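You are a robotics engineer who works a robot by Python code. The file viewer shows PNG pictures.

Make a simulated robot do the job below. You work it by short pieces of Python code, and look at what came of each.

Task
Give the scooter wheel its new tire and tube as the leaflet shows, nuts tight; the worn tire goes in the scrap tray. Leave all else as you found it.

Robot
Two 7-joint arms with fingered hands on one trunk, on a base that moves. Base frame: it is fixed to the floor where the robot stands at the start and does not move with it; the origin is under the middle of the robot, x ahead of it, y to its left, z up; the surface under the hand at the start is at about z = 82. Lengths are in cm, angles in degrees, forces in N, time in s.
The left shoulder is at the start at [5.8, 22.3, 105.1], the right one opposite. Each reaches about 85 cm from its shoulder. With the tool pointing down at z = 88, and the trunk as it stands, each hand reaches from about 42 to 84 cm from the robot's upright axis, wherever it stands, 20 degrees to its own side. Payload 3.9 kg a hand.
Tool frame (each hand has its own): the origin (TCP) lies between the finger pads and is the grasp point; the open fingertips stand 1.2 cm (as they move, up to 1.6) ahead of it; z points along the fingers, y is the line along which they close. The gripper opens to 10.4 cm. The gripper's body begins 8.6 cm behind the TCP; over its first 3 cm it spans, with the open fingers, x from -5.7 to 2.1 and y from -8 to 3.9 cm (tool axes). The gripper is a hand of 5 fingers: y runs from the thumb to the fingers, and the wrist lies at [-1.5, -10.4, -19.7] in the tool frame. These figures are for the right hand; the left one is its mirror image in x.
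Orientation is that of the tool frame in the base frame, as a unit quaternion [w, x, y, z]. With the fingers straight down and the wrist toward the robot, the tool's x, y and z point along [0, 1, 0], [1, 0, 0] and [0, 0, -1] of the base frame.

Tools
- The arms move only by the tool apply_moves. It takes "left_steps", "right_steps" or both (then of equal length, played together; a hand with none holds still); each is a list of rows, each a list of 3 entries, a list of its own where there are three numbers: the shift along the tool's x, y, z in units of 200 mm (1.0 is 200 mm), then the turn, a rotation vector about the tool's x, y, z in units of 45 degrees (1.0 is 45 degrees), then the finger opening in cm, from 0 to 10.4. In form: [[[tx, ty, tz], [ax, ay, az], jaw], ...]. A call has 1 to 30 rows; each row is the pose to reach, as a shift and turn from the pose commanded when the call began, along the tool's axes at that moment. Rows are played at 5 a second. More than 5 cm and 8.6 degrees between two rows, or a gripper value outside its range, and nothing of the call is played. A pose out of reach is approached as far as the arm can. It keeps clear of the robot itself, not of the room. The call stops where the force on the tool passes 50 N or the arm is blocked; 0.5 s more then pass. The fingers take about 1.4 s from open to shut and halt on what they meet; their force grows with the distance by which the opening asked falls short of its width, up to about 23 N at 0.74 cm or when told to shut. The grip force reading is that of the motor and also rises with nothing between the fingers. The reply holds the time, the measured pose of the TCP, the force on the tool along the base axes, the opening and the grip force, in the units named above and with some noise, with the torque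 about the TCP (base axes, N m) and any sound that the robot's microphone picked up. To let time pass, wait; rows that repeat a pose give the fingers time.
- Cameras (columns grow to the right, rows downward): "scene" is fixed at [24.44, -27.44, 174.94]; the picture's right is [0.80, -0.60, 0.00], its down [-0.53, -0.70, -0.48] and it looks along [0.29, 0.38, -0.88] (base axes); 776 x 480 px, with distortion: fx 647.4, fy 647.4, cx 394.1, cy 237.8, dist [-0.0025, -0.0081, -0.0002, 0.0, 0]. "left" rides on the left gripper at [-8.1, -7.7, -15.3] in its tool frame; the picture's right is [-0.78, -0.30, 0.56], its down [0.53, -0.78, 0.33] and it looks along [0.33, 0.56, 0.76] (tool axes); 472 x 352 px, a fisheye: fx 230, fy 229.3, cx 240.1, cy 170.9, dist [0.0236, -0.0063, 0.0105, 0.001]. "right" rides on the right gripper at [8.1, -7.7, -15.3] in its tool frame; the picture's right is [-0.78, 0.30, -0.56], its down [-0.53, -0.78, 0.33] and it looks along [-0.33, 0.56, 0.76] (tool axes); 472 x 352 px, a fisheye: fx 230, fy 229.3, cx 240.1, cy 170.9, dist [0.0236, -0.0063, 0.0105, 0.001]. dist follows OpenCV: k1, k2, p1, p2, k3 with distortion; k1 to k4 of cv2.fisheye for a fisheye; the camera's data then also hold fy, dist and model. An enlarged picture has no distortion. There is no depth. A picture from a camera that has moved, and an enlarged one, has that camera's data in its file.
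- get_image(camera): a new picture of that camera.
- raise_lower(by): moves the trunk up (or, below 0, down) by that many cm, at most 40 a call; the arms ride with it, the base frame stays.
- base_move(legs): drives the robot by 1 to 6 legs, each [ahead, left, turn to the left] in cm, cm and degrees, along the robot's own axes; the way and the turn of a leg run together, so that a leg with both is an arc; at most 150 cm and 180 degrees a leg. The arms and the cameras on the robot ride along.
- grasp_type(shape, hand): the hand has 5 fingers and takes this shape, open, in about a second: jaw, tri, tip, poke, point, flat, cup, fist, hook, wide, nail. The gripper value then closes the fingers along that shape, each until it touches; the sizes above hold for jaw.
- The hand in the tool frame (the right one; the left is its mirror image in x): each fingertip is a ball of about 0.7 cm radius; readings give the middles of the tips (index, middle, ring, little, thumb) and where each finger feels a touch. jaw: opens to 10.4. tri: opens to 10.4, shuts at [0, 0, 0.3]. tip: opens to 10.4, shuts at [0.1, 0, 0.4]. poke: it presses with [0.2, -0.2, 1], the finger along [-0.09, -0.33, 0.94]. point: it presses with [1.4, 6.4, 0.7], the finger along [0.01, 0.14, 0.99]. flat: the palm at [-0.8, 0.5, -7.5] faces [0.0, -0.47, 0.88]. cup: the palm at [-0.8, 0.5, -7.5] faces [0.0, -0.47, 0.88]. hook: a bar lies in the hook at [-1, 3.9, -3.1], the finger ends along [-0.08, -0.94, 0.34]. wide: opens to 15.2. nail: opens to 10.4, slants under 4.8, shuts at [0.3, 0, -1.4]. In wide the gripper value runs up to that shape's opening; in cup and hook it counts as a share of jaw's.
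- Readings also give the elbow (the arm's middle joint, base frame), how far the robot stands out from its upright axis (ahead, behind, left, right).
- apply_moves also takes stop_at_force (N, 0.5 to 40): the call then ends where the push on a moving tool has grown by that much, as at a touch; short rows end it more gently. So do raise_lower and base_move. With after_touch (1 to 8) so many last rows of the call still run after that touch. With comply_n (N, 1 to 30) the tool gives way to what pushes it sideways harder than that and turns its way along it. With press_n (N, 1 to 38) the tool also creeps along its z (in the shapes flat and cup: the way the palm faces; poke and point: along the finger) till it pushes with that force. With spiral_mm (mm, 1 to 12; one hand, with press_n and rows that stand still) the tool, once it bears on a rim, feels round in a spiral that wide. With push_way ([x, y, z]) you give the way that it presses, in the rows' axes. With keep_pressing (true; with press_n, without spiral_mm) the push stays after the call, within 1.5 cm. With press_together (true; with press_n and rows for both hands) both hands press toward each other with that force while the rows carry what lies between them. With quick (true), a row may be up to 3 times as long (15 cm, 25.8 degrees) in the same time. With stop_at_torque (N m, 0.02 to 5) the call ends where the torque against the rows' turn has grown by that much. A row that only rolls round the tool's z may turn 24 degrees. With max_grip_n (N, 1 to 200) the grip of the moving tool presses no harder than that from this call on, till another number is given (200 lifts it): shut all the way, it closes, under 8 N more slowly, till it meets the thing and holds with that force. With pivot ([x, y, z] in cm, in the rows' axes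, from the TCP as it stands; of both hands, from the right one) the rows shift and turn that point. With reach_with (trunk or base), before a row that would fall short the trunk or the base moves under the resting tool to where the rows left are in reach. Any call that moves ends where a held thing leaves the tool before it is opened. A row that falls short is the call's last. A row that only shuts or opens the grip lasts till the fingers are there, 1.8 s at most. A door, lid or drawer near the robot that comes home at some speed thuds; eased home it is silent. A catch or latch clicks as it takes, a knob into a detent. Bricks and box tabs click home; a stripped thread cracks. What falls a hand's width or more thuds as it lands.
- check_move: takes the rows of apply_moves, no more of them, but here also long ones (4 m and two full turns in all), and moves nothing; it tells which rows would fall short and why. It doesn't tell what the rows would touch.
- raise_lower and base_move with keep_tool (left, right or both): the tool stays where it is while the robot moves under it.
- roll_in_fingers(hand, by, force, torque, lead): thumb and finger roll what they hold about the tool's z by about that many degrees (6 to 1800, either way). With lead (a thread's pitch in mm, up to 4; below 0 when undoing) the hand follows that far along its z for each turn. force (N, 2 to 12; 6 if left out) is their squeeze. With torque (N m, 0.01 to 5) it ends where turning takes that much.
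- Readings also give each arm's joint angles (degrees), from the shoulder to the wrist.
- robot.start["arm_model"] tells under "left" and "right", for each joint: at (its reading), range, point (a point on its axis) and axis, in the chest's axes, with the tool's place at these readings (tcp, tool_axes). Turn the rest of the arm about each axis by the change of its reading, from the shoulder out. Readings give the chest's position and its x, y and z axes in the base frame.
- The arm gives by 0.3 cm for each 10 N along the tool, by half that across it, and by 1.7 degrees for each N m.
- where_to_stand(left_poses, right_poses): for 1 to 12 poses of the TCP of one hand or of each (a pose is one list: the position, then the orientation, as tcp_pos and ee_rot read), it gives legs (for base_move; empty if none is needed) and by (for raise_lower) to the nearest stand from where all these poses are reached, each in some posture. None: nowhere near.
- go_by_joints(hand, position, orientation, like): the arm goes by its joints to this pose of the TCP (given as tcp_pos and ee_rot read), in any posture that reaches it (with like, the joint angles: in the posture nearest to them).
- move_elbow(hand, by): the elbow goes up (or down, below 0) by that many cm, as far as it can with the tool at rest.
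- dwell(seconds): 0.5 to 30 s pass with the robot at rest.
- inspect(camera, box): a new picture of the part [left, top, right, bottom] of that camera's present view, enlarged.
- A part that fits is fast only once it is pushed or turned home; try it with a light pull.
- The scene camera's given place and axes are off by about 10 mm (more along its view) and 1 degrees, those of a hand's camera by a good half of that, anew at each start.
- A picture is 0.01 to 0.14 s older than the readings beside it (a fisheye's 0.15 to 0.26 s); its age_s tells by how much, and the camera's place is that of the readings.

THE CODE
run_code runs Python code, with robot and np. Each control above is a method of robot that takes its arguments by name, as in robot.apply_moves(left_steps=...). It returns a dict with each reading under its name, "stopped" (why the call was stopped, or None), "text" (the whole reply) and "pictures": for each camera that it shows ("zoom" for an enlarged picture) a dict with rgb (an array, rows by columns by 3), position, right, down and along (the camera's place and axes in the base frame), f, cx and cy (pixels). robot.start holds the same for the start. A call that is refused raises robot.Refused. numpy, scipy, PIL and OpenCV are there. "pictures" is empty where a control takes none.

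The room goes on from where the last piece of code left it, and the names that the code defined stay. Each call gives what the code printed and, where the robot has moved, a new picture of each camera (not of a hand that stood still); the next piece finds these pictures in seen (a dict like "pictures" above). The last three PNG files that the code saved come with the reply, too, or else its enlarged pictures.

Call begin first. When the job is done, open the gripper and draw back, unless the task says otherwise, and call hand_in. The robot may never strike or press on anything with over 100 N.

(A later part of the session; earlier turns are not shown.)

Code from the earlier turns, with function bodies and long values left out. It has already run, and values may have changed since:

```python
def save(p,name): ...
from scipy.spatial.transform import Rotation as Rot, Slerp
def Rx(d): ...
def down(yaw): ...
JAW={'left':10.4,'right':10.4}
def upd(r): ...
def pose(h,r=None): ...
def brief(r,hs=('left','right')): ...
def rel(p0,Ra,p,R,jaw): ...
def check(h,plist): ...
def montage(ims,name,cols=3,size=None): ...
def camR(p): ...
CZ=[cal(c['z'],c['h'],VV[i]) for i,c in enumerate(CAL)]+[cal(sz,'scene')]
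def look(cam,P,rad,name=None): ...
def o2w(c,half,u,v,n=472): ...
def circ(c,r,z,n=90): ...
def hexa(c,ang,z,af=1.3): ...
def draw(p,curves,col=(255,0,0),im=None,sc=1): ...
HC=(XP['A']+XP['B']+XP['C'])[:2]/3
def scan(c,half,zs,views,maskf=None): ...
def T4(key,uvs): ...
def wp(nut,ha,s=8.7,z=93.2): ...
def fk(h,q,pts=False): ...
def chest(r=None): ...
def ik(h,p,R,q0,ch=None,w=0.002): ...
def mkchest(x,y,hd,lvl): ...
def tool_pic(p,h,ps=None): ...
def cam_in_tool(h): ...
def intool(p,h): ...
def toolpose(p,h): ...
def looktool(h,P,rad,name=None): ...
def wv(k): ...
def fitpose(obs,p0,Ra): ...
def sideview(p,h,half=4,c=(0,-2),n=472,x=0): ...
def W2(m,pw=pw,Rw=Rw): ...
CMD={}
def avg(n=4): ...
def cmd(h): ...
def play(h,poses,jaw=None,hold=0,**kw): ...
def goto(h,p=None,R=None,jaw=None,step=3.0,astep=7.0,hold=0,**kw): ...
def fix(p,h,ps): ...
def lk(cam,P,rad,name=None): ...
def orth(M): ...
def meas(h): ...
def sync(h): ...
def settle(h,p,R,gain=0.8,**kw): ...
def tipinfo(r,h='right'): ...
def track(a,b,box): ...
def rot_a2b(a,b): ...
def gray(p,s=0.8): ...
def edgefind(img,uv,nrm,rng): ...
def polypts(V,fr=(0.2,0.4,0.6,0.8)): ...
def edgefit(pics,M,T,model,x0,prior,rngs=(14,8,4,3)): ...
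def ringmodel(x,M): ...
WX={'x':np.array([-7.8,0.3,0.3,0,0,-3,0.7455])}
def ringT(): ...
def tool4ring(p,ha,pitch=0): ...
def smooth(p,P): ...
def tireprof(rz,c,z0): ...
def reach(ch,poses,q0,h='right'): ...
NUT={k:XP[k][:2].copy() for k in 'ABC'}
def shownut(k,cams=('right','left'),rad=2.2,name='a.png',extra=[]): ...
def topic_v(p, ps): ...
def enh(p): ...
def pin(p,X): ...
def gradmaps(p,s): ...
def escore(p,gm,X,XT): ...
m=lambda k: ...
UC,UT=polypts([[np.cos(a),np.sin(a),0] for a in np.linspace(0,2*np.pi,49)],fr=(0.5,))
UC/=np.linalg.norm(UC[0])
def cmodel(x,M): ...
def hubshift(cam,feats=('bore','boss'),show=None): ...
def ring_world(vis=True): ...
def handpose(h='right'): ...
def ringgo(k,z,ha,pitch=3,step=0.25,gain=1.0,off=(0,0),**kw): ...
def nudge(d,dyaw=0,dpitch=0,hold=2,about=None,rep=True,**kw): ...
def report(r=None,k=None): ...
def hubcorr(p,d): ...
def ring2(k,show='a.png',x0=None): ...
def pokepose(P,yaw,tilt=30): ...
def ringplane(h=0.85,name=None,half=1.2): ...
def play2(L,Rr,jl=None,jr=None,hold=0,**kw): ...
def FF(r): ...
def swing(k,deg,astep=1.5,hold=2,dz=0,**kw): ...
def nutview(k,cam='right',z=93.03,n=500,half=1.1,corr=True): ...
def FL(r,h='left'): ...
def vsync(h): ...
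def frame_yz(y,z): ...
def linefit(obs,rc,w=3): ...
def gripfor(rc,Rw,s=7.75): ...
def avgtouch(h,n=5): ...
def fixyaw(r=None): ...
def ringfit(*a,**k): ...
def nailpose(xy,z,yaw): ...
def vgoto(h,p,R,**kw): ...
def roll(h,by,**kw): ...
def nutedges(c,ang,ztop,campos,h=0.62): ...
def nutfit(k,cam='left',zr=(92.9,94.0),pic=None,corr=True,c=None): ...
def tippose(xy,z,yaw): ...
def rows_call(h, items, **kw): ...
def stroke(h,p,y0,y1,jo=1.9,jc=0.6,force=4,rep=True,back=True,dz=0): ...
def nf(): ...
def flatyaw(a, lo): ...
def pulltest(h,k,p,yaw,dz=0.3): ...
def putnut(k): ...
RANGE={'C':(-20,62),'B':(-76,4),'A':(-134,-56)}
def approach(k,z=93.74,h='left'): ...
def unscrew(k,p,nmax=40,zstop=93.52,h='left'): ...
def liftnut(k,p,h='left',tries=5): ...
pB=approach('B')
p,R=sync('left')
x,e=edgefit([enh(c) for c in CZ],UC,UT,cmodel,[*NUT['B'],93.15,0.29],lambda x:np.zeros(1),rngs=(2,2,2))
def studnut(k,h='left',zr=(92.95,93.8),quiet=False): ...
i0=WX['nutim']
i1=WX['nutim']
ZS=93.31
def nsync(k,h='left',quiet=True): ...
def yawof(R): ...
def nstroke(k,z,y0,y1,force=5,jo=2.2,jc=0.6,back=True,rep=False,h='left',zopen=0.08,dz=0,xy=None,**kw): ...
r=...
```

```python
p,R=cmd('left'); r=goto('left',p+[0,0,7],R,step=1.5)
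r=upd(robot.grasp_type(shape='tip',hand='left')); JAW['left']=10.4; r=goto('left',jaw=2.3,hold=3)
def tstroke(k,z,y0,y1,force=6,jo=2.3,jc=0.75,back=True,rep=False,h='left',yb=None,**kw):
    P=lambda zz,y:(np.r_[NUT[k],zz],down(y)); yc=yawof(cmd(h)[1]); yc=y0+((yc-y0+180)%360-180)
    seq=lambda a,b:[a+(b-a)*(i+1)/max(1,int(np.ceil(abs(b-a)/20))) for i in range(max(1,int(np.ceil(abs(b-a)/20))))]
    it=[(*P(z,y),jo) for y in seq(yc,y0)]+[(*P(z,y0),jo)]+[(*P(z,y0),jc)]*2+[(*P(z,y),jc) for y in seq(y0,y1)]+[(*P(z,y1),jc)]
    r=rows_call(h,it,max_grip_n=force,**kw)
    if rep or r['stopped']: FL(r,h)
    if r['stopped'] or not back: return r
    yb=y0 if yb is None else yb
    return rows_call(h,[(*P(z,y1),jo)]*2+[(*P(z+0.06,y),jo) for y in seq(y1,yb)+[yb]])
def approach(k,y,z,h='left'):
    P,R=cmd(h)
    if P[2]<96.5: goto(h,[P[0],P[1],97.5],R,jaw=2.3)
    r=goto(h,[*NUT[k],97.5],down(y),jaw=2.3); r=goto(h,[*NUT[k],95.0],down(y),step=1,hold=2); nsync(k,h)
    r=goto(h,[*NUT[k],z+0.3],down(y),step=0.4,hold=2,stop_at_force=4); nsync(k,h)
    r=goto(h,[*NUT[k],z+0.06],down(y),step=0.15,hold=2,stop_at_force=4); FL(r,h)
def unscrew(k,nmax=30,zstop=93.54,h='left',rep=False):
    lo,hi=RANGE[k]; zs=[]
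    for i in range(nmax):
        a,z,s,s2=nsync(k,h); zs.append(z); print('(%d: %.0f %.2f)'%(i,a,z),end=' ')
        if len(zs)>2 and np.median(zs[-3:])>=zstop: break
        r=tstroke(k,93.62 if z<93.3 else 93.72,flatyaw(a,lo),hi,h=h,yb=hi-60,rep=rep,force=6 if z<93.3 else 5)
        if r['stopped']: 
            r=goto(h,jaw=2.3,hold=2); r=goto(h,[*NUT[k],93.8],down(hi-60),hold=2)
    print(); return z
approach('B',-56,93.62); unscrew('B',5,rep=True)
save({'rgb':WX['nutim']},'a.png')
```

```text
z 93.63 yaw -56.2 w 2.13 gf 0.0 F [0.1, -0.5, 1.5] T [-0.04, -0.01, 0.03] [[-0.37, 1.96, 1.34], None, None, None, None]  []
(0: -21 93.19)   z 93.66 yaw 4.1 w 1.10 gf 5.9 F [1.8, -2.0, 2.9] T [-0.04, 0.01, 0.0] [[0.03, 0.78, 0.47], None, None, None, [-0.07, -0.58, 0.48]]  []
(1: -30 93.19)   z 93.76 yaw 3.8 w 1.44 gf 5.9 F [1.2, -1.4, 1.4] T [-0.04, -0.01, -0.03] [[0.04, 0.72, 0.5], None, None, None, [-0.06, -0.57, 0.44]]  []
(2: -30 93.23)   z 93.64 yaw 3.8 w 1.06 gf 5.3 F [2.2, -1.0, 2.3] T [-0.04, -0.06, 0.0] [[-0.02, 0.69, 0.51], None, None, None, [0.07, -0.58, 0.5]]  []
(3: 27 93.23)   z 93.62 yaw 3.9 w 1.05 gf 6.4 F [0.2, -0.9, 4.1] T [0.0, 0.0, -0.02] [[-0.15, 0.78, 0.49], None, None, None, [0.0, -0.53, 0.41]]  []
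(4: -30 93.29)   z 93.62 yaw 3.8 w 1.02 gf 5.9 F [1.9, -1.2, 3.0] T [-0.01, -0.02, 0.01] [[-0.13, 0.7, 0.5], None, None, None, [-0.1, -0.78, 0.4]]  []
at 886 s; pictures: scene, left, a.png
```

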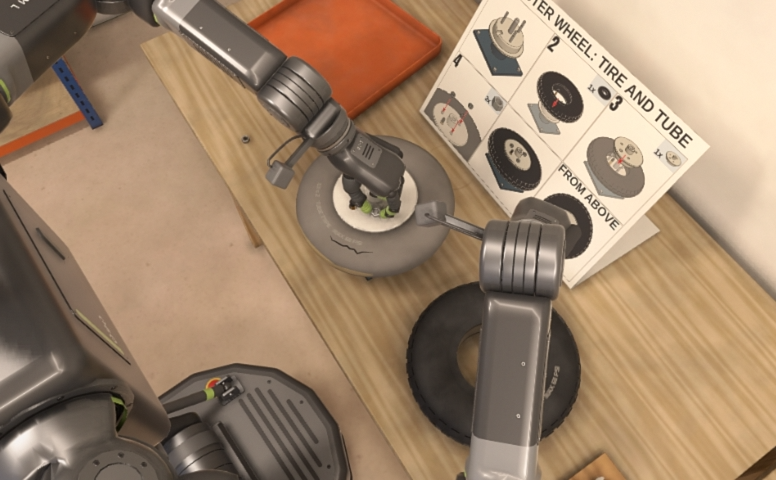

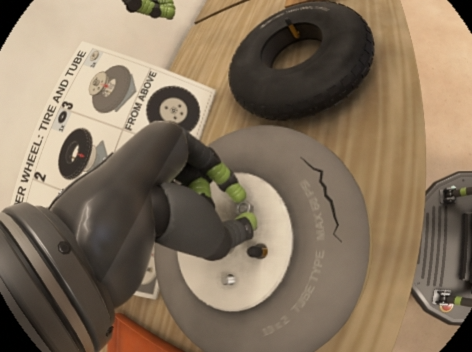

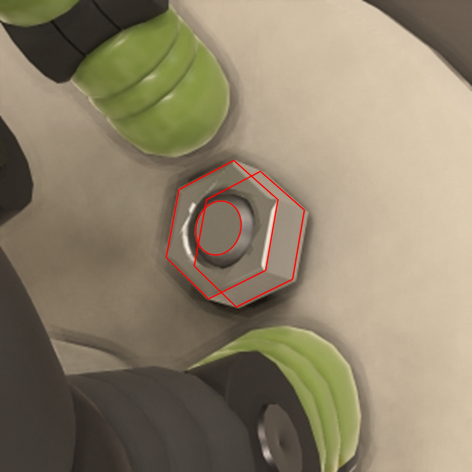

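```python
def liftnut(k,h='left',tries=5):
    lo,hi=RANGE[k]
    for i in range(tries):
        a,z,s,s2=nsync(k,h); r=tstroke(k,93.68,flatyaw(a,lo),hi,h=h,back=False,force=5,jc=0.5); t0=avgtouch(h,3); p=np.r_[NUT[k],93.68]
        r=rows_call(h,[(p+[0,0,0.25],down(hi),0.5)]+[(p+[0,0,0.5],down(hi),0.5)]*3); t1=avgtouch(h,3)
        d=np.nanmean((t1-t0)[[0,4],2]); print('  touch shift',d)
        if abs(d)<0.09: return True
        r=rows_call(h,[(p+[0,0,0.5],down(hi),2.3)]*2+[(p+[0,0,.1],down(hi),2.3)]+[(p+[0,0,.1],down(y),2.3) for y in (hi-20,hi-40,hi-60,hi-60)])
    return False
unscrew('B',22); ok=liftnut('B'); print(ok)
p,R=cmd('left')
if ok: r=goto('left',p+[0,0,0.8],R,step=0.3,hold=1); FL(r)
montage([looktool('left',[0,0,0.4],2.5),look('right',[*NUT['B'],93.8],2.5)],'a.png',2)
```

```text
weak stud fit 0.38 0.65
(0: -30 93.35) (1: 21 93.29) (2: 24 93.33) (3: 27 93.35) (4: 27 93.37) (5: 27 93.41) (6: -30 93.41) (7: 24 93.43) (8: -30 93.47) (9: 27 93.49) (10: -30 93.47) (11: 27 93.49) (12: 27 93.53) weak stud fit 0.38 0.39
(13: -30 93.31) (14: 27 93.55) (15: -27 93.57) 
  touch [[-0.08, 0.58, 0.43], None, None, None, [-0.06, -0.74, 0.29]] F [1.267 1.    0.167] w 0.89
  touch [[-0.13, 0.52, 0.38], None, None, None, [-0.17, -0.73, 0.32]] F [ 0.233  0.2   -0.167] w 0.99
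  touch shift -0.008333333333333331
True
  z 94.91 yaw 3.9 w 0.76 gf 4.6 F [-0.7, -0.1, -1.1] T [0.02, -0.01, 0.01] [[-0.2, 0.52, 0.34], None, None, None, [-0.11, -0.78, 0.32]]  []
at 975 s; pictures: scene, left, a.png
```

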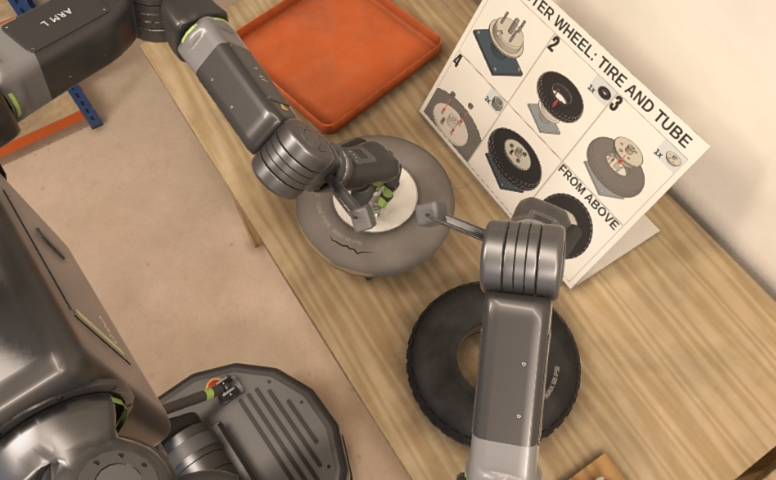

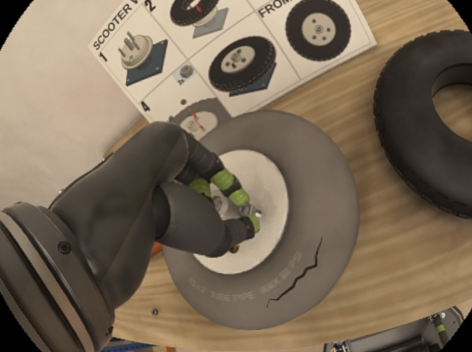

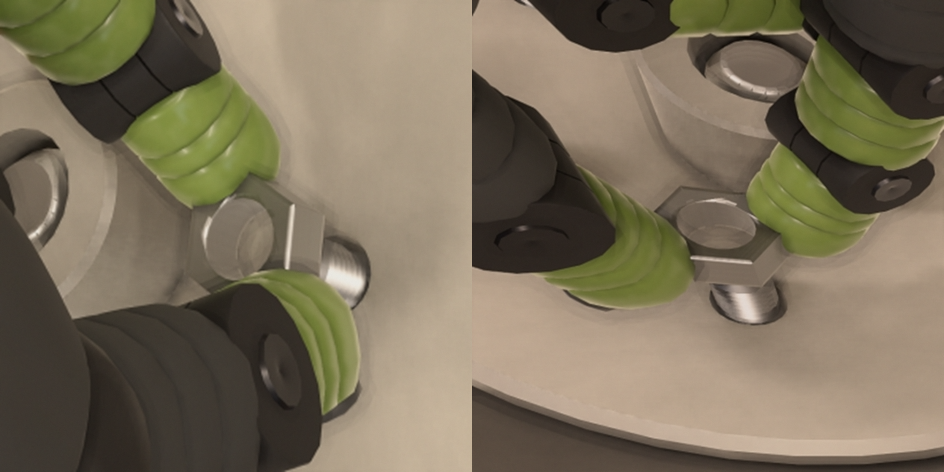

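```python
ims=putnut('B')
r=goto('left',[46,39,99],down(0))
print(robot.check_move(left_steps=[rel(*cmd('left'),[*NUT['A'],z],down(y),2.3) for z,y in ((98,-60),(98,-116),(93.6,-134),(93.6,-56))])['text'].split('\n')[0])
approach('A',-116,93.62); unscrew('A',4,rep=True)
montage([ims[1],WX['nutim']],'a.png',2)
```

```text
z 97.06 yaw 3.9 w 0.76 gf 4.6 F [-0.6, 0.1, -0.6] T [0.02, 0.01, 0.02] [[-0.16, 0.48, 0.42], None, None, None, [-0.14, -0.77, 0.39]]  []
  z 97.02 yaw 0.2 w 0.75 gf 5.4 F [0.6, -0.3, -0.2] T [0.02, -0.01, 0.01] [[-0.18, 0.43, 0.42], None, None, None, [-0.15, -0.72, 0.25]]  []
  z 83.36 yaw 0.2 w 0.76 gf 5.1 F [0.0, -0.2, 0.1] T [-0.02, -0.02, -0.03] [[-0.15, 0.66, 0.48], None, None, None, [-0.09, -0.74, 0.26]] stopped in row 11 (left hand): the force on the tool changed by as much as was asked; the commanded pose now lies on the row's line, as far along as the tool got []
every row is in reach
  z 93.69 yaw -116.0 w 2.32 gf 0.0 F [0.4, 0.0, 0.7] T [-0.01, -0.01, 0.0] None  []
(0: -6 93.17)   z 93.87 yaw -55.8 w 0.97 gf 5.9 F [-0.7, -0.3, 4.9] T [-0.05, 0.03, 0.01] [[-0.14, 0.59, 0.86], None, None, None, [0.05, -0.5, 0.78]]  []
(1: 21 93.15)   z 93.87 yaw -55.9 w 0.90 gf 1.8 F [-1.1, 0.9, 7.6] T [0.04, 0.02, -0.01] [[-0.17, 0.49, 0.75], None, None, None, [0.02, -0.76, 0.86]]  []
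(2: 3 93.17)   z 93.68 yaw -56.0 w 1.26 gf 5.1 F [-0.2, 0.1, 2.8] T [-0.01, -0.02, 0.02] [[-0.01, 0.74, 0.61], None, None, None, [-0.07, -0.76, 0.56]]  []
(3: 21 93.15)   z 93.76 yaw -55.8 w 0.97 gf 4.9 F [1.3, -1.5, 3.6] T [0.01, 0.0, 0.0] [[-0.06, 0.57, 0.56], None, None, None, [-0.11, -0.77, 0.56]]  []
at 1019 s; pictures: scene, left, a.png
```

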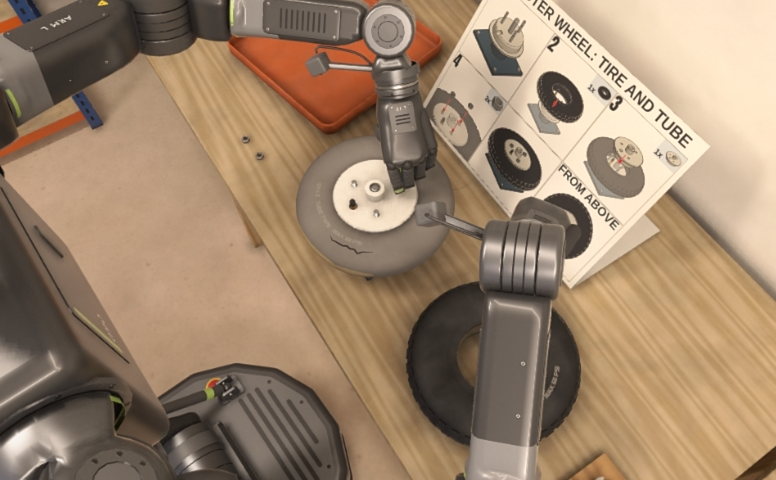

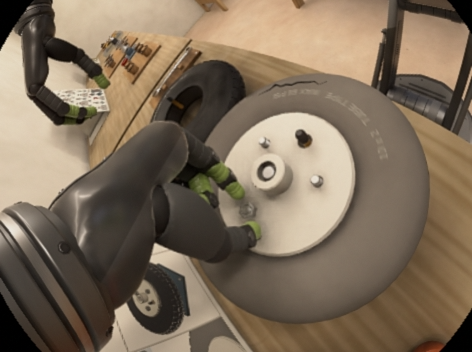

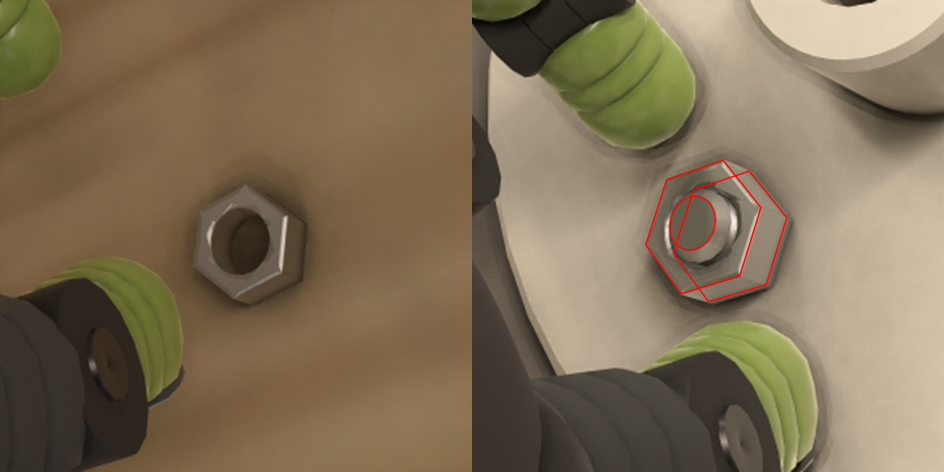

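```python
def unscrew(k,nmax=30,zstop=93.54,h='left',rep=False):
    lo,hi=RANGE[k]; zs=[]
    for i in range(nmax):
        a,z,s,s2=nsync(k,h); zs.append(z); print('(%d: %.0f %.2f)'%(i,a,z),end=' ')
        if len(zs)>2 and np.median(zs[-3:])>=zstop: break
        y0=flatyaw(a,lo); zz=np.median(zs[-3:])
        r=tstroke(k,93.55 if zz<93.25 else 93.68,y0,hi,h=h,yb=hi-60,rep=rep,force=6 if zz<93.3 else 5)
        if r['stopped']: 
            r=goto(h,jaw=2.3,hold=2); r=goto(h,[*NUT[k],93.8],down(hi-60),hold=2)
    print(); return np.median(zs[-3:])
z=unscrew('A',34)
if z>=93.54:
    ok=liftnut('A'); print(ok)
    if ok:
        p,R=cmd('left'); r=goto('left',p+[0,0,0.8],R,step=0.3,hold=1); FL(r)
montage([looktool('left',[0,0,0.4],2.5),look('right',[*NUT['A'],93.8],2.5)],'a.png',2)
```

```text
(0: 27 93.17) (1: 21 93.17) (2: 27 93.21) (3: -30 93.23) (4: -30 93.21) (5: 24 93.27) (6: 21 93.29) (7: 24 93.29) (8: -30 93.33) (9: -30 93.35) (10: 27 93.37) (11: 27 93.37) (12: -30 93.41) (13: -30 93.41) (14: 27 93.43) (15: 27 93.45) (16: 27 93.49) (17: -30 93.47) (18: -30 93.49) (19: 24 93.53) (20: -27 93.57) (21: 27 93.55) 
  touch [[-0.07, 0.68, 0.41], None, None, None, [-0.08, -0.64, 0.23]] F [-1.167 -1.067  0.4  ] w 1.28
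  touch [[-0.14, 0.62, 0.8], None, None, None, [-0.1, -0.59, 0.8]] F [ 0.133 -0.667  4.067] w 1.06
  touch shift 0.4800000000000001
  touch [[-0.18, 0.75, 0.6], None, None, None, [-0.08, -0.69, 0.32]] F [ 0.367 -0.467  2.533] w 0.77
  touch [[-0.05, 0.69, 0.41], None, None, None, [-0.05, -0.63, 0.29]] F [-0.333 -0.267 -0.433] w 0.98
  touch shift -0.10666666666666669
  touch [[-0.1, 0.73, 0.53], None, None, None, [0.03, -0.71, 0.28]] F [-0.5   -0.4    1.033] w 0.57
  touch [[-0.05, 0.72, 0.42], None, None, None, [-0.02, -0.63, 0.37]] F [ 0.3   -0.033  0.067] w 0.58
  touch shift -0.013333333333333336
True
  z 94.86 yaw -55.9 w 0.51 gf 2.2 F [-0.7, -0.2, -0.2] T [-0.01, 0.01, 0.01] [[-0.08, 0.56, 0.43], None, None, None, [-0.03, -0.72, 0.42]]  []
at 1169 s; pictures: scene, left, a.png
```

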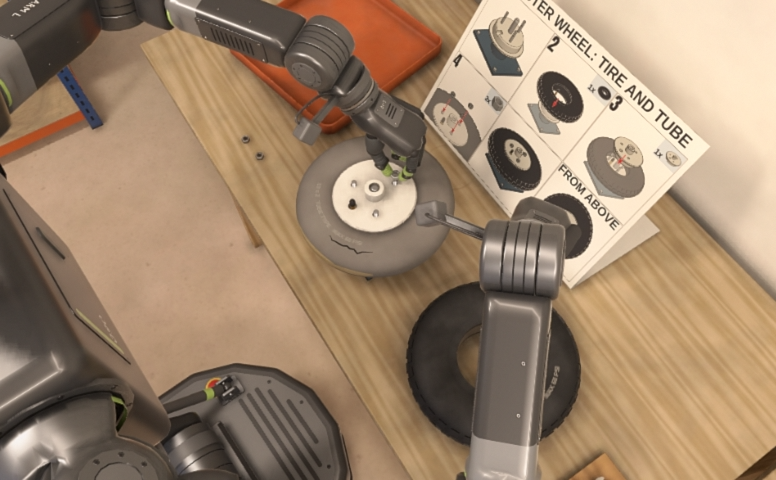

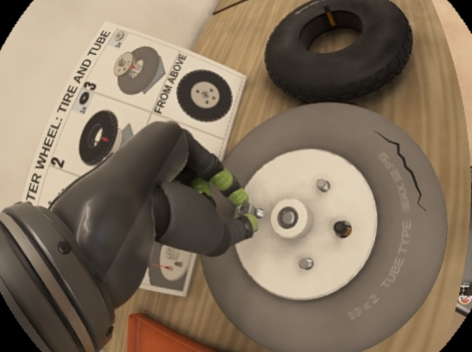

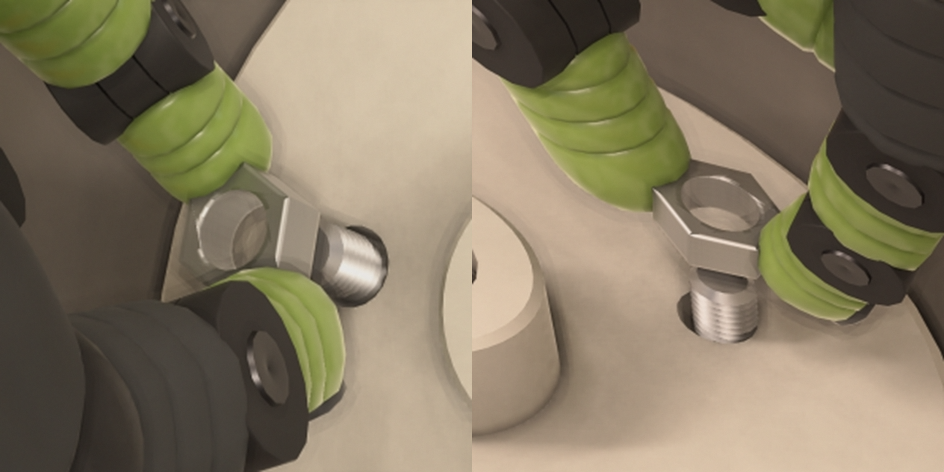

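```python
r=goto('left',jaw=0.1,hold=2,max_grip_n=5); FL(r)
ims=putnut('A')
r=goto('left',[48,30,100],down(0),hold=1)
r=upd(robot.grasp_type(shape='tri',hand='left')); JAW['left']=10.4
a=look('left',[*HC,93],7); b=look('left',[46,39.5,82.6],7)
montage([ims[1],a,b],'a.png')
```

```text
z 94.85 yaw -55.7 w 0.51 gf 4.9 F [-0.9, -0.3, 0.3] T [-0.01, 0.01, -0.01] [[0.05, 0.58, 0.42], None, None, None, [0.05, -0.71, 0.43]]  []
  z 96.90 yaw -55.7 w 0.52 gf 5.2 F [-0.2, -0.8, -0.6] T [0.0, 0.0, -0.02] [[0.03, 0.62, 0.41], None, None, None, [0.02, -0.74, 0.39]]  []
  z 97.04 yaw 0.3 w 0.87 gf 4.6 F [0.9, 0.1, -0.1] T [0.02, 0.0, 0.04] [[-0.19, 0.71, 0.38], None, None, None, [-0.06, -0.6, 0.32]]  []
  z 83.21 yaw 0.3 w 0.79 gf 5.4 F [0.3, 0.2, 1.0] T [-0.01, 0.0, -0.04] [[-0.13, 0.75, 0.38], None, None, None, [0.02, -0.68, 0.47]] stopped in row 12 (left hand): the force on the tool changed by as much as was asked; the commanded pose now lies on the row's line, as far along as the tool got []
at 1185 s; pictures: scene, left, a.png
```

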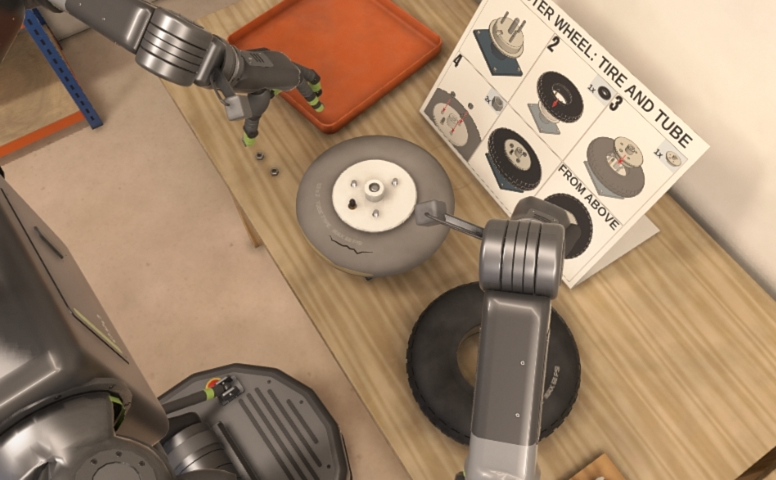

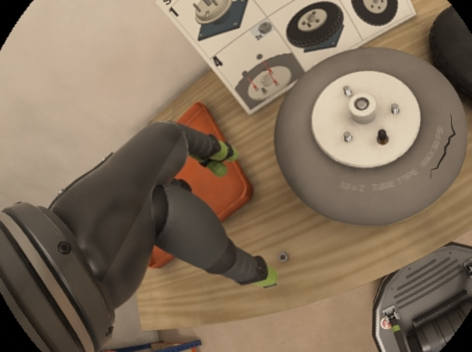

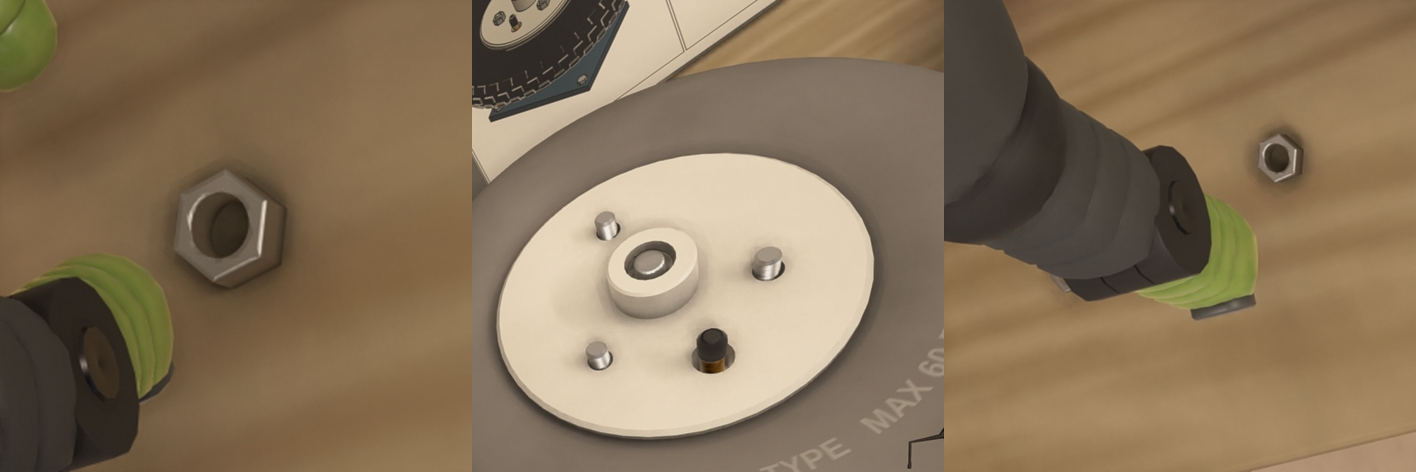

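```python
RR_=down(-85)@Rx(-1.3)
r=goto('left',[*HC,99],RR_,jaw=3.8,hold=3); r=goto('left',[*HC,96.2],RR_,step=1,hold=2); print(r['left_fingertips'])
d,s,_=hubshift('left',('bore',)); print(d,s)
vsync('left'); r=goto('left',[*HC,93.8],RR_,step=0.3,hold=2,stop_at_force=3); FL(r)
i0=look('left',[*HC,93],7)
r=goto('left',jaw=1.5,hold=4,max_grip_n=8); FL(r)
r=goto('left',jaw=0,hold=2,max_grip_n=20); avgtouch('left',3); RIMGRIP=meas('left'); print(RIMGRIP[0])
i1=look('left',[*HC,93],7); RIMREF=looktool('left',[0,0,1.3],7.5)
p,R=cmd('left'); r=goto('left',p+[0,0,1.0],R,step=0.2,hold=3,stop_at_force=12); FL(r)
montage([i0,i1,look('right',[*HC,93],8)],'a.png')
```

```text
[[-0.89, 2.64, 0.4], [0.88, 2.63, 0.36], [2.46, -0.66, -5.54], [3.53, -0.8, -6.29], [-0.04, -2.66, 0.36]]
[-0.155  0.053  0.   ] 0.8323760305170284
  z 93.77 yaw -85.2 w 3.77 gf 0.0 F [-0.9, -0.1, -0.2] T [0.02, -0.02, 0.0] None  []
  z 93.81 yaw -85.2 w 2.29 gf 7.8 F [-1.0, -0.2, 0.9] T [0.02, 0.02, -0.02] [[-0.5, 1.39, 0.31], [0.83, 1.38, 0.28], None, None, [-0.01, -1.23, 0.32]]  []
  touch [[-0.67, 1.31, 0.35], [0.71, 1.45, 0.62], None, None, [-0.04, -1.22, 0.22]] F [-1.533  0.633  0.433] w 2.04
[53.378 15.805 93.855]
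  z 94.53 yaw -85.1 w 1.94 gf 20.3 F [-0.4, 0.1, -3.5] T [-0.01, -0.02, 0.03] [[-0.7, 1.33, 0.32], [0.55, 1.48, 1.0], None, None, [-0.01, -1.11, 0.24]]  []
at 1198 s; pictures: scene, left, a.png
```

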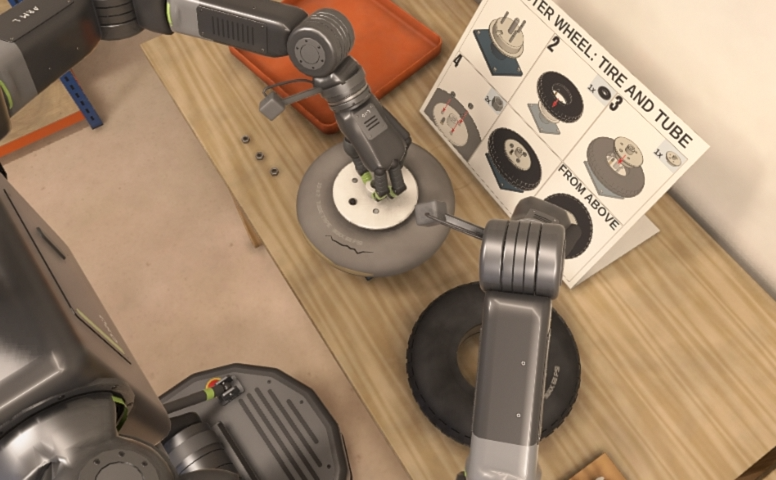

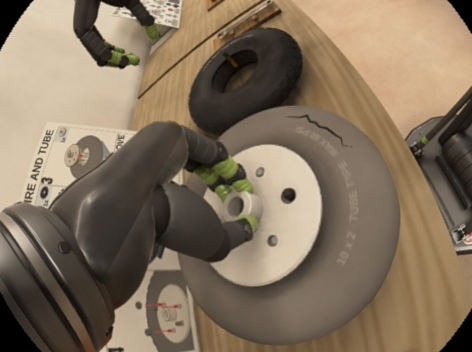

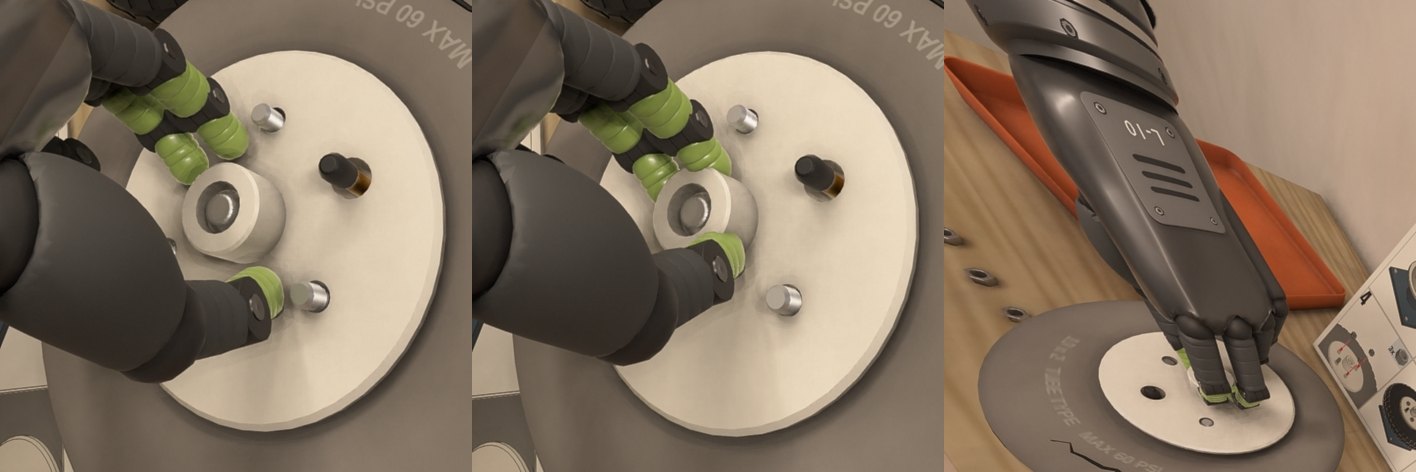

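```python
p,R=cmd('left')
for dz in (1.2,2.4,3.6,5.5):
    r=goto('left',p+[0,0,dz],R,step=0.3,hold=3,stop_at_force=5); FL(r)
    if r['stopped']: break
RIM2=looktool('left',[0,0,1.3],7.5)
montage([RIMREF,RIM2,look('right',[*HC,94],10)],'a.png')
```

```text
z 95.97 yaw -85.1 w 1.94 gf 20.2 F [-0.3, 0.2, -3.9] T [0.03, 0.0, 0.04] [[-0.73, 1.26, 0.32], [0.58, 1.52, 1.02], None, None, [-0.04, -1.1, 0.2]]  []
  z 97.15 yaw -85.1 w 1.83 gf 19.6 F [-0.5, -0.9, -3.0] T [-0.01, -0.02, 0.05] [[-0.68, 1.28, 0.32], [0.59, 1.47, 0.98], None, None, [0.15, -1.17, 0.24]]  []
  z 98.32 yaw -85.3 w 1.79 gf 20.0 F [0.0, 0.3, -3.4] T [-0.02, 0.0, -0.04] [[-0.59, 1.24, 0.25], [0.67, 1.49, 0.93], None, None, [0.14, -1.26, 0.2]]  []
  z 100.20 yaw -85.3 w 1.80 gf 20.2 F [0.4, 0.2, -3.1] T [0.0, 0.0, 0.02] [[-0.73, 1.19, 0.31], [0.64, 1.35, 0.84], None, None, [-0.02, -1.26, 0.14]]  []
at 1206 s; pictures: scene, left, a.png
```

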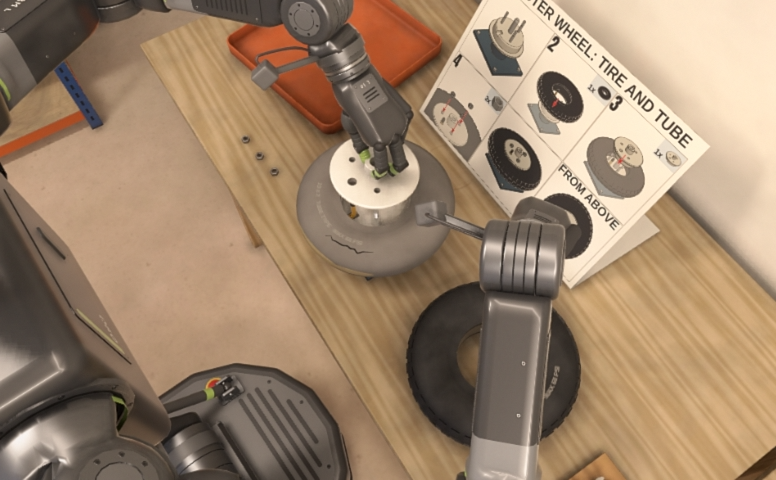

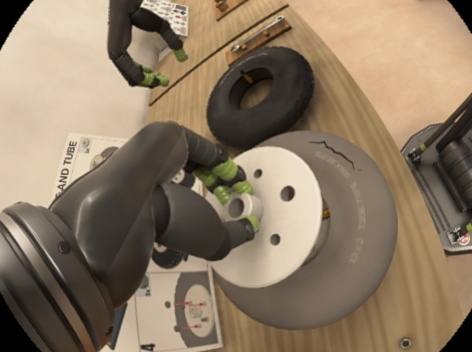

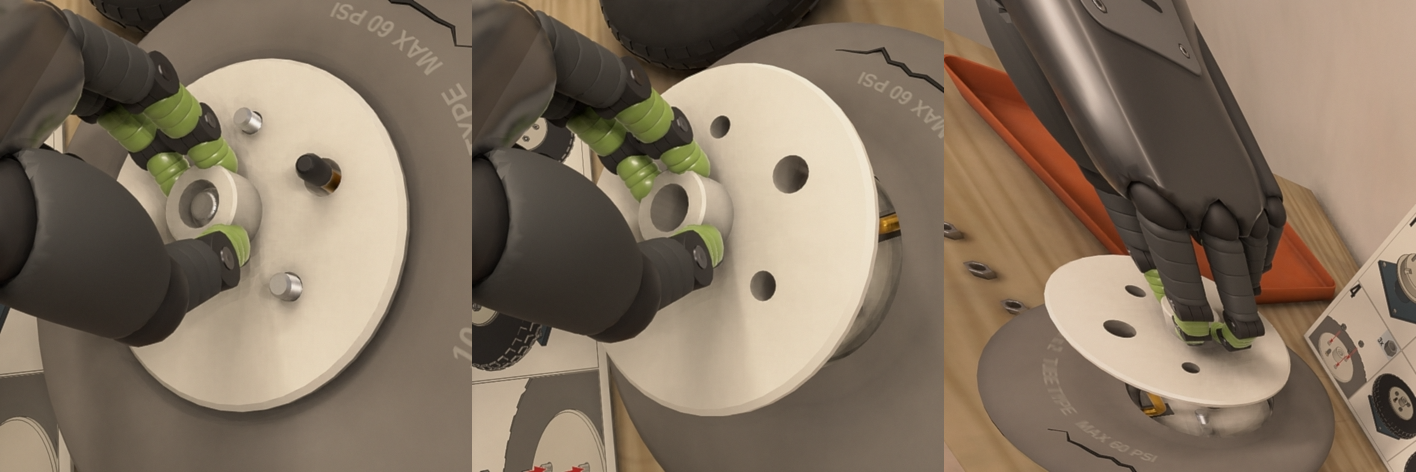

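```python
RIMSPOT=np.array([48,55.])
p,R=cmd('left'); print(check('left',[([*RIMSPOT,100],R),([*RIMSPOT,86],R)])['stopped'])
r=goto('left',[48,40,100],R,step=1.5); r=goto('left',[*RIMSPOT,99],R,step=1.5); r=goto('left',[*RIMSPOT,88.5],R,step=1.2,hold=2); FL(r)
i0=look('scene',[*RIMSPOT,85],10)
r=goto('left',[*RIMSPOT,85.0],R,step=0.2,hold=1,stop_at_force=4); FL(r); print(meas('left')[0])
montage([i0,looktool('left',[0,0,1.3],10)],'a.png',2)
```

```text
every row is in reach
left fingertips at the last pose, as now bent (base frame): [[47.1, 53.4, 85.7], [49.0, 53.4, 85.7], [50.2, 55.8, 92.5], [51.3, 56.0, 93.0], [47.5, 56.3, 85.8]]
None
  z 88.35 yaw -85.2 w 1.77 gf 20.4 F [-1.0, -0.6, -2.5] T [0.0, -0.03, 0.01] [[-0.69, 1.24, 0.31], [0.69, 1.42, 0.9], None, None, [0.04, -1.13, 0.14]]  []
  z 86.27 yaw -85.2 w 1.71 gf 20.1 F [0.3, -0.4, -1.6] T [-0.05, -0.04, 0.04] [[-0.72, 1.08, 0.26], [0.44, 1.54, 0.95], None, None, [-0.02, -1.26, 0.27]] stopped in row 13 (left hand): the force on the tool changed by as much as was asked; the commanded pose now lies on the row's line, as far along as the tool got []
[47.999 55.13  86.27 ]
at 1219 s; pictures: scene, left, a.png
```

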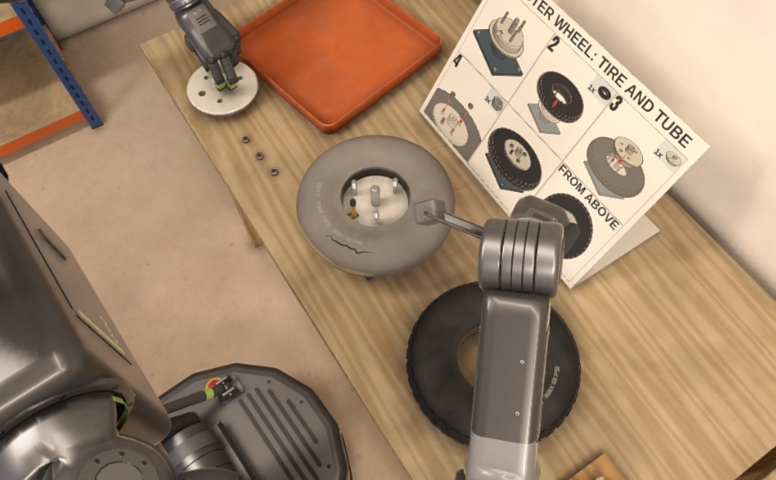

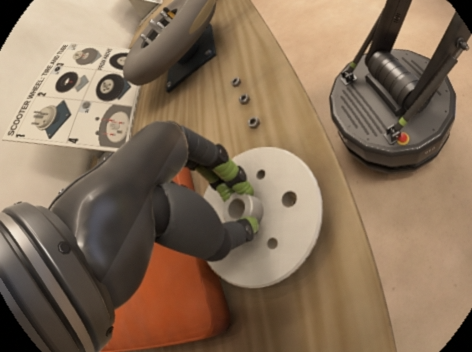

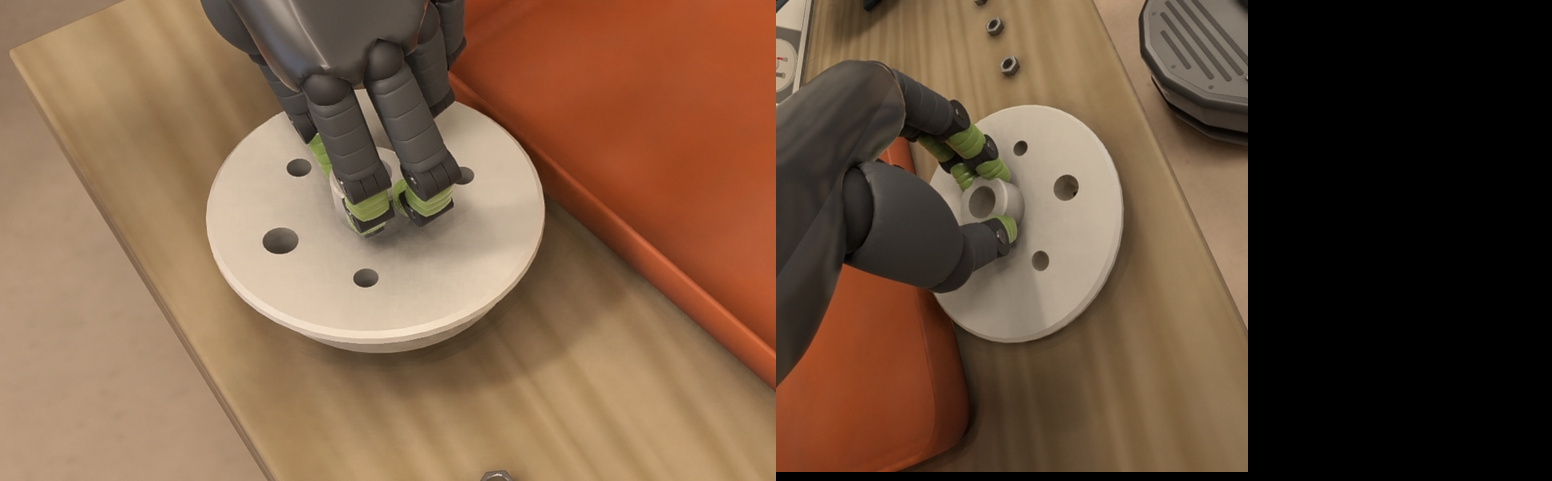

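```python
r=robot.dwell(0.6)
print(r['text'][:2500])
import inspect as _ins
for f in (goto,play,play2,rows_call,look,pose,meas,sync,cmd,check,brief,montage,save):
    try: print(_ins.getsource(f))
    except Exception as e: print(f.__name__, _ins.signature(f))
```

```text
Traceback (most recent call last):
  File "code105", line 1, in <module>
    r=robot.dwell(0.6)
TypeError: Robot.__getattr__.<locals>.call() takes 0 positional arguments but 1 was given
at 1219 s; pictures: none, as the robot has not moved
```

```python
r=robot.dwell(seconds=0.6)
print(r['text'][:2500])
```

```text
time: 1219.1
left_tcp_pos: [47.95, 55.07, 86.43]
left_ee_rot: [0.012, 0.999, 0.043, 0.0]
left_wrist_force: [-0.4, 0.3, -1.2]
left_mean force: [0.6, 0.31, -1.86]
left_wrist_torque: [-0.08, -0.02, 0.03]
left_gripper_width: 1.71
left_gripper_force: 19.6
left_shape: tri
left_fingertips: [[-0.79, 1.3, 0.25], [0.77, 1.7, 0.25], [2.45, -0.46, -6.54], [3.52, -0.65, -7.0], [0.0, -1.42, 0.17]]
left_touch: [[-0.73, 1.08, 0.34], [0.47, 1.42, 0.87], -, -, [-0.05, -1.32, 0.2]]
left_joint angles: [57.1, 71.6, -74.5, 73.1, 125.4, -71.6, -97.5]
left_elbow: [19.89, 65.0, 115.85]
right_tcp_pos: [58.05, -7.91, 103.11]
right_ee_rot: [0.0, 0.539, 0.842, -0.003]
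right_wrist_force: [0.8, 0.5, -0.4]
right_mean force: [-0.03, -0.1, 0.03]
right_wrist_torque: [-0.01, 0.0, -0.02]
right_gripper_width: 3.01
right_gripper_force: 0.0
right_shape: jaw
right_fingertips: [[0.59, 2.16, 0.39], [-1.08, 2.25, 0.36], [-2.7, 2.31, 0.01], [-4.34, 2.47, -1.22], [-0.03, -2.21, 0.3]]
right_joint angles: [52.7, 42.5, -36.3, 108.5, 55.9, -86.2, 19.0]
right_elbow: [29.6, -31.78, 108.36]
trunk travel left (down, up): [-33.6, 5.6]
robot x, y, heading: [8.16, 12.09, -0.1]
stands out: [56.8, 34.4, 60.2, 51.5]
chest position: [5.39, 12.0, 122.23]
chest axes: [[0.9999, -0.0029, -0.0137], [0.0029, 1.0, -0.0012], [0.0137, 0.0012, 0.9999]]
at 1219 s; pictures: scene
```

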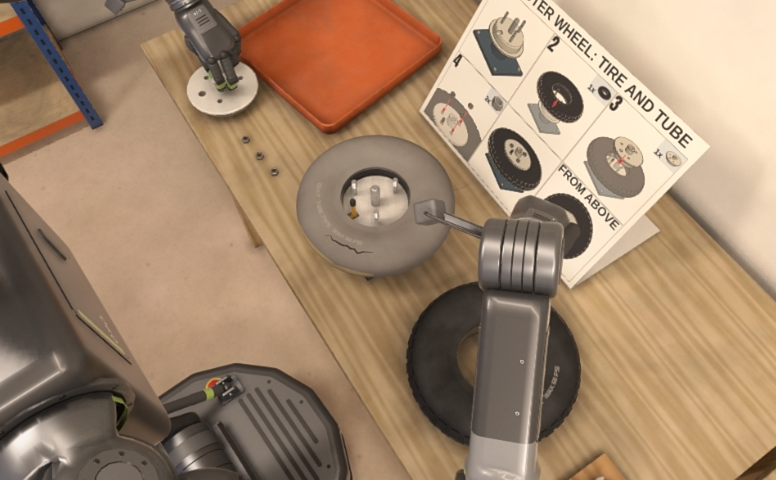

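```python
p,R=cmd('left'); print(p, meas('left')[0])
r=goto('left',p+[0,0,-0.08],R,hold=3); print(r['left_mean force'] if 'left_mean force' in r else r.keys(), r['left_tcp_pos'])
r=robot.dwell(seconds=0.6); print(r['left_mean force'])
print(JAW)
```

```text
[48.12 55.18 86.27] [47.955 55.041 86.311]
[0.58, 0.13, -1.66] [47.94, 55.08, 86.43]
[0.6, 0.14, -1.51]
{'left': 0, 'right': 3}
at 1221 s; pictures: scene
```

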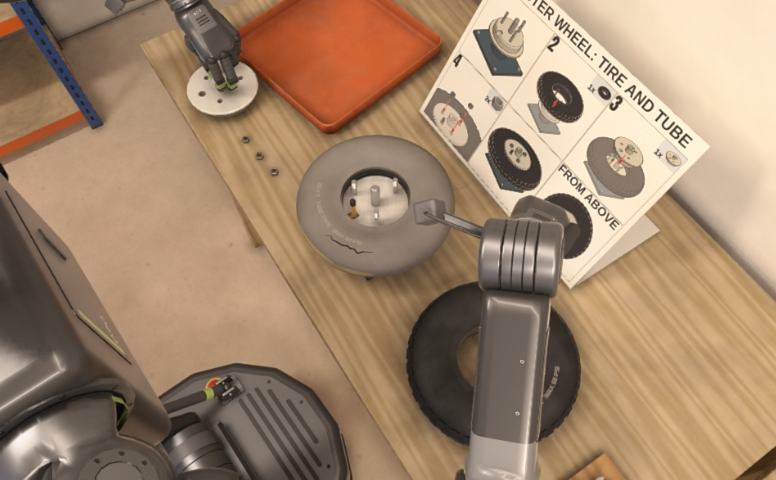

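```python
p,R=cmd('left')
r=goto('left',p+[0,0,-0.1],R,hold=3); print(r['left_mean force'], r['left_tcp_pos'])
RIMPUT=(cmd('left')[0].copy(),R.copy(),meas('left'))
pic_before=robot.get_image(camera='left')['pictures']['left']
r=goto('left',None,None,jaw=3.8,hold=4); print(r['left_mean force'], r['left_tcp_pos'], r['left_gripper_width'])
pic_after=robot.get_image(camera='left')['pictures']['left']
p,R=cmd('left')
r=goto('left',p+[0,0,4],R,step=1.0,hold=1)
print(brief(r))
montage([pic_before['rgb'],pic_after['rgb']],'a.png',cols=2)
```

```text
[-0.54, 0.27, -0.01] [47.93, 55.17, 86.25]
[-0.21, 0.16, 0.2] [47.88, 55.12, 85.94] 3.86
left pos [48.09 55.18 90.15] z [ 0.001 -0.022 -1.   ] yaw -85.1 F [0.0, 0.0, -0.5] T [-0.01, 0.05, -0.01] w 3.86 gf 0.0 J [59.9, 74.0, -72.4, 76.6, 124.2, -74.9, -93.3]
right pos [ 58.02  -7.93 103.11] z [-0.003 -0.005 -1.   ] yaw 24.7 F [0.4, -0.2, -0.2] T [0.04, 0.02, 0.0] w 3.01 gf 0.1 J [52.7, 42.5, -36.3, 108.5, 55.9, -86.2, 19.0]
t 1224.7 stopped None []
None
at 1225 s; pictures: scene, left, a.png
```

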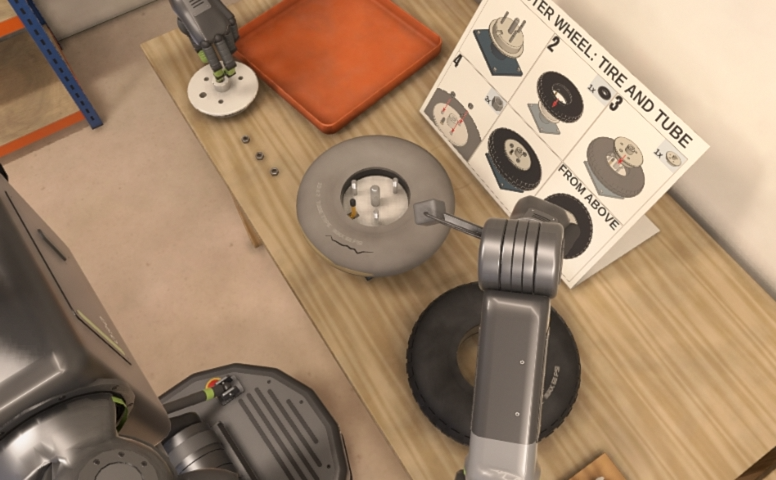

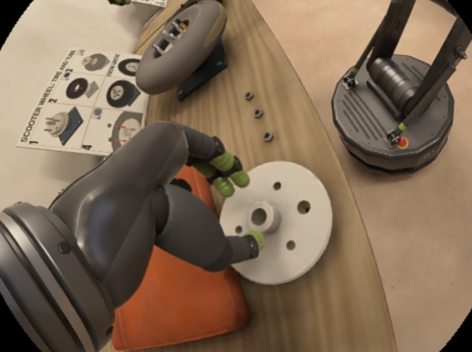

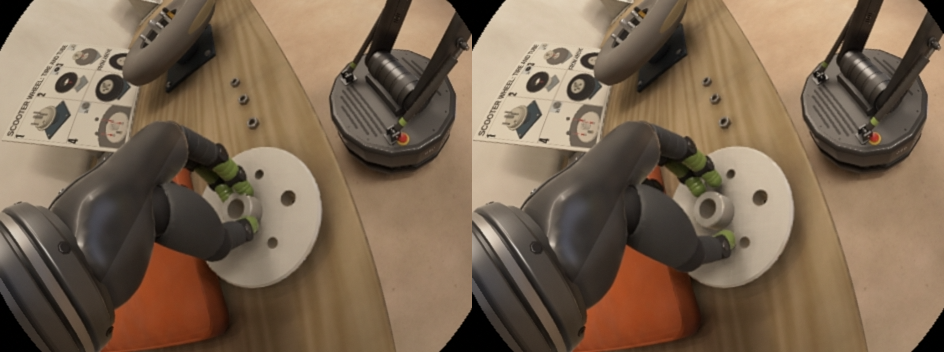

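```python
p,R=cmd('left')
r=goto('left',p+[0,0,12],R,hold=1)
z1=robot.inspect(camera='scene',box=[410,0,720,290])['pictures']['zoom']
z2=robot.inspect(camera='scene',box=[325,155,425,245])['pictures']['zoom']
save(z1,'a.png'); save(z2,'b.png')
print(z1['rgb'].shape)
```

```text
(481, 776, 3)
at 1226 s; pictures: scene, left, a.png, b.png
```

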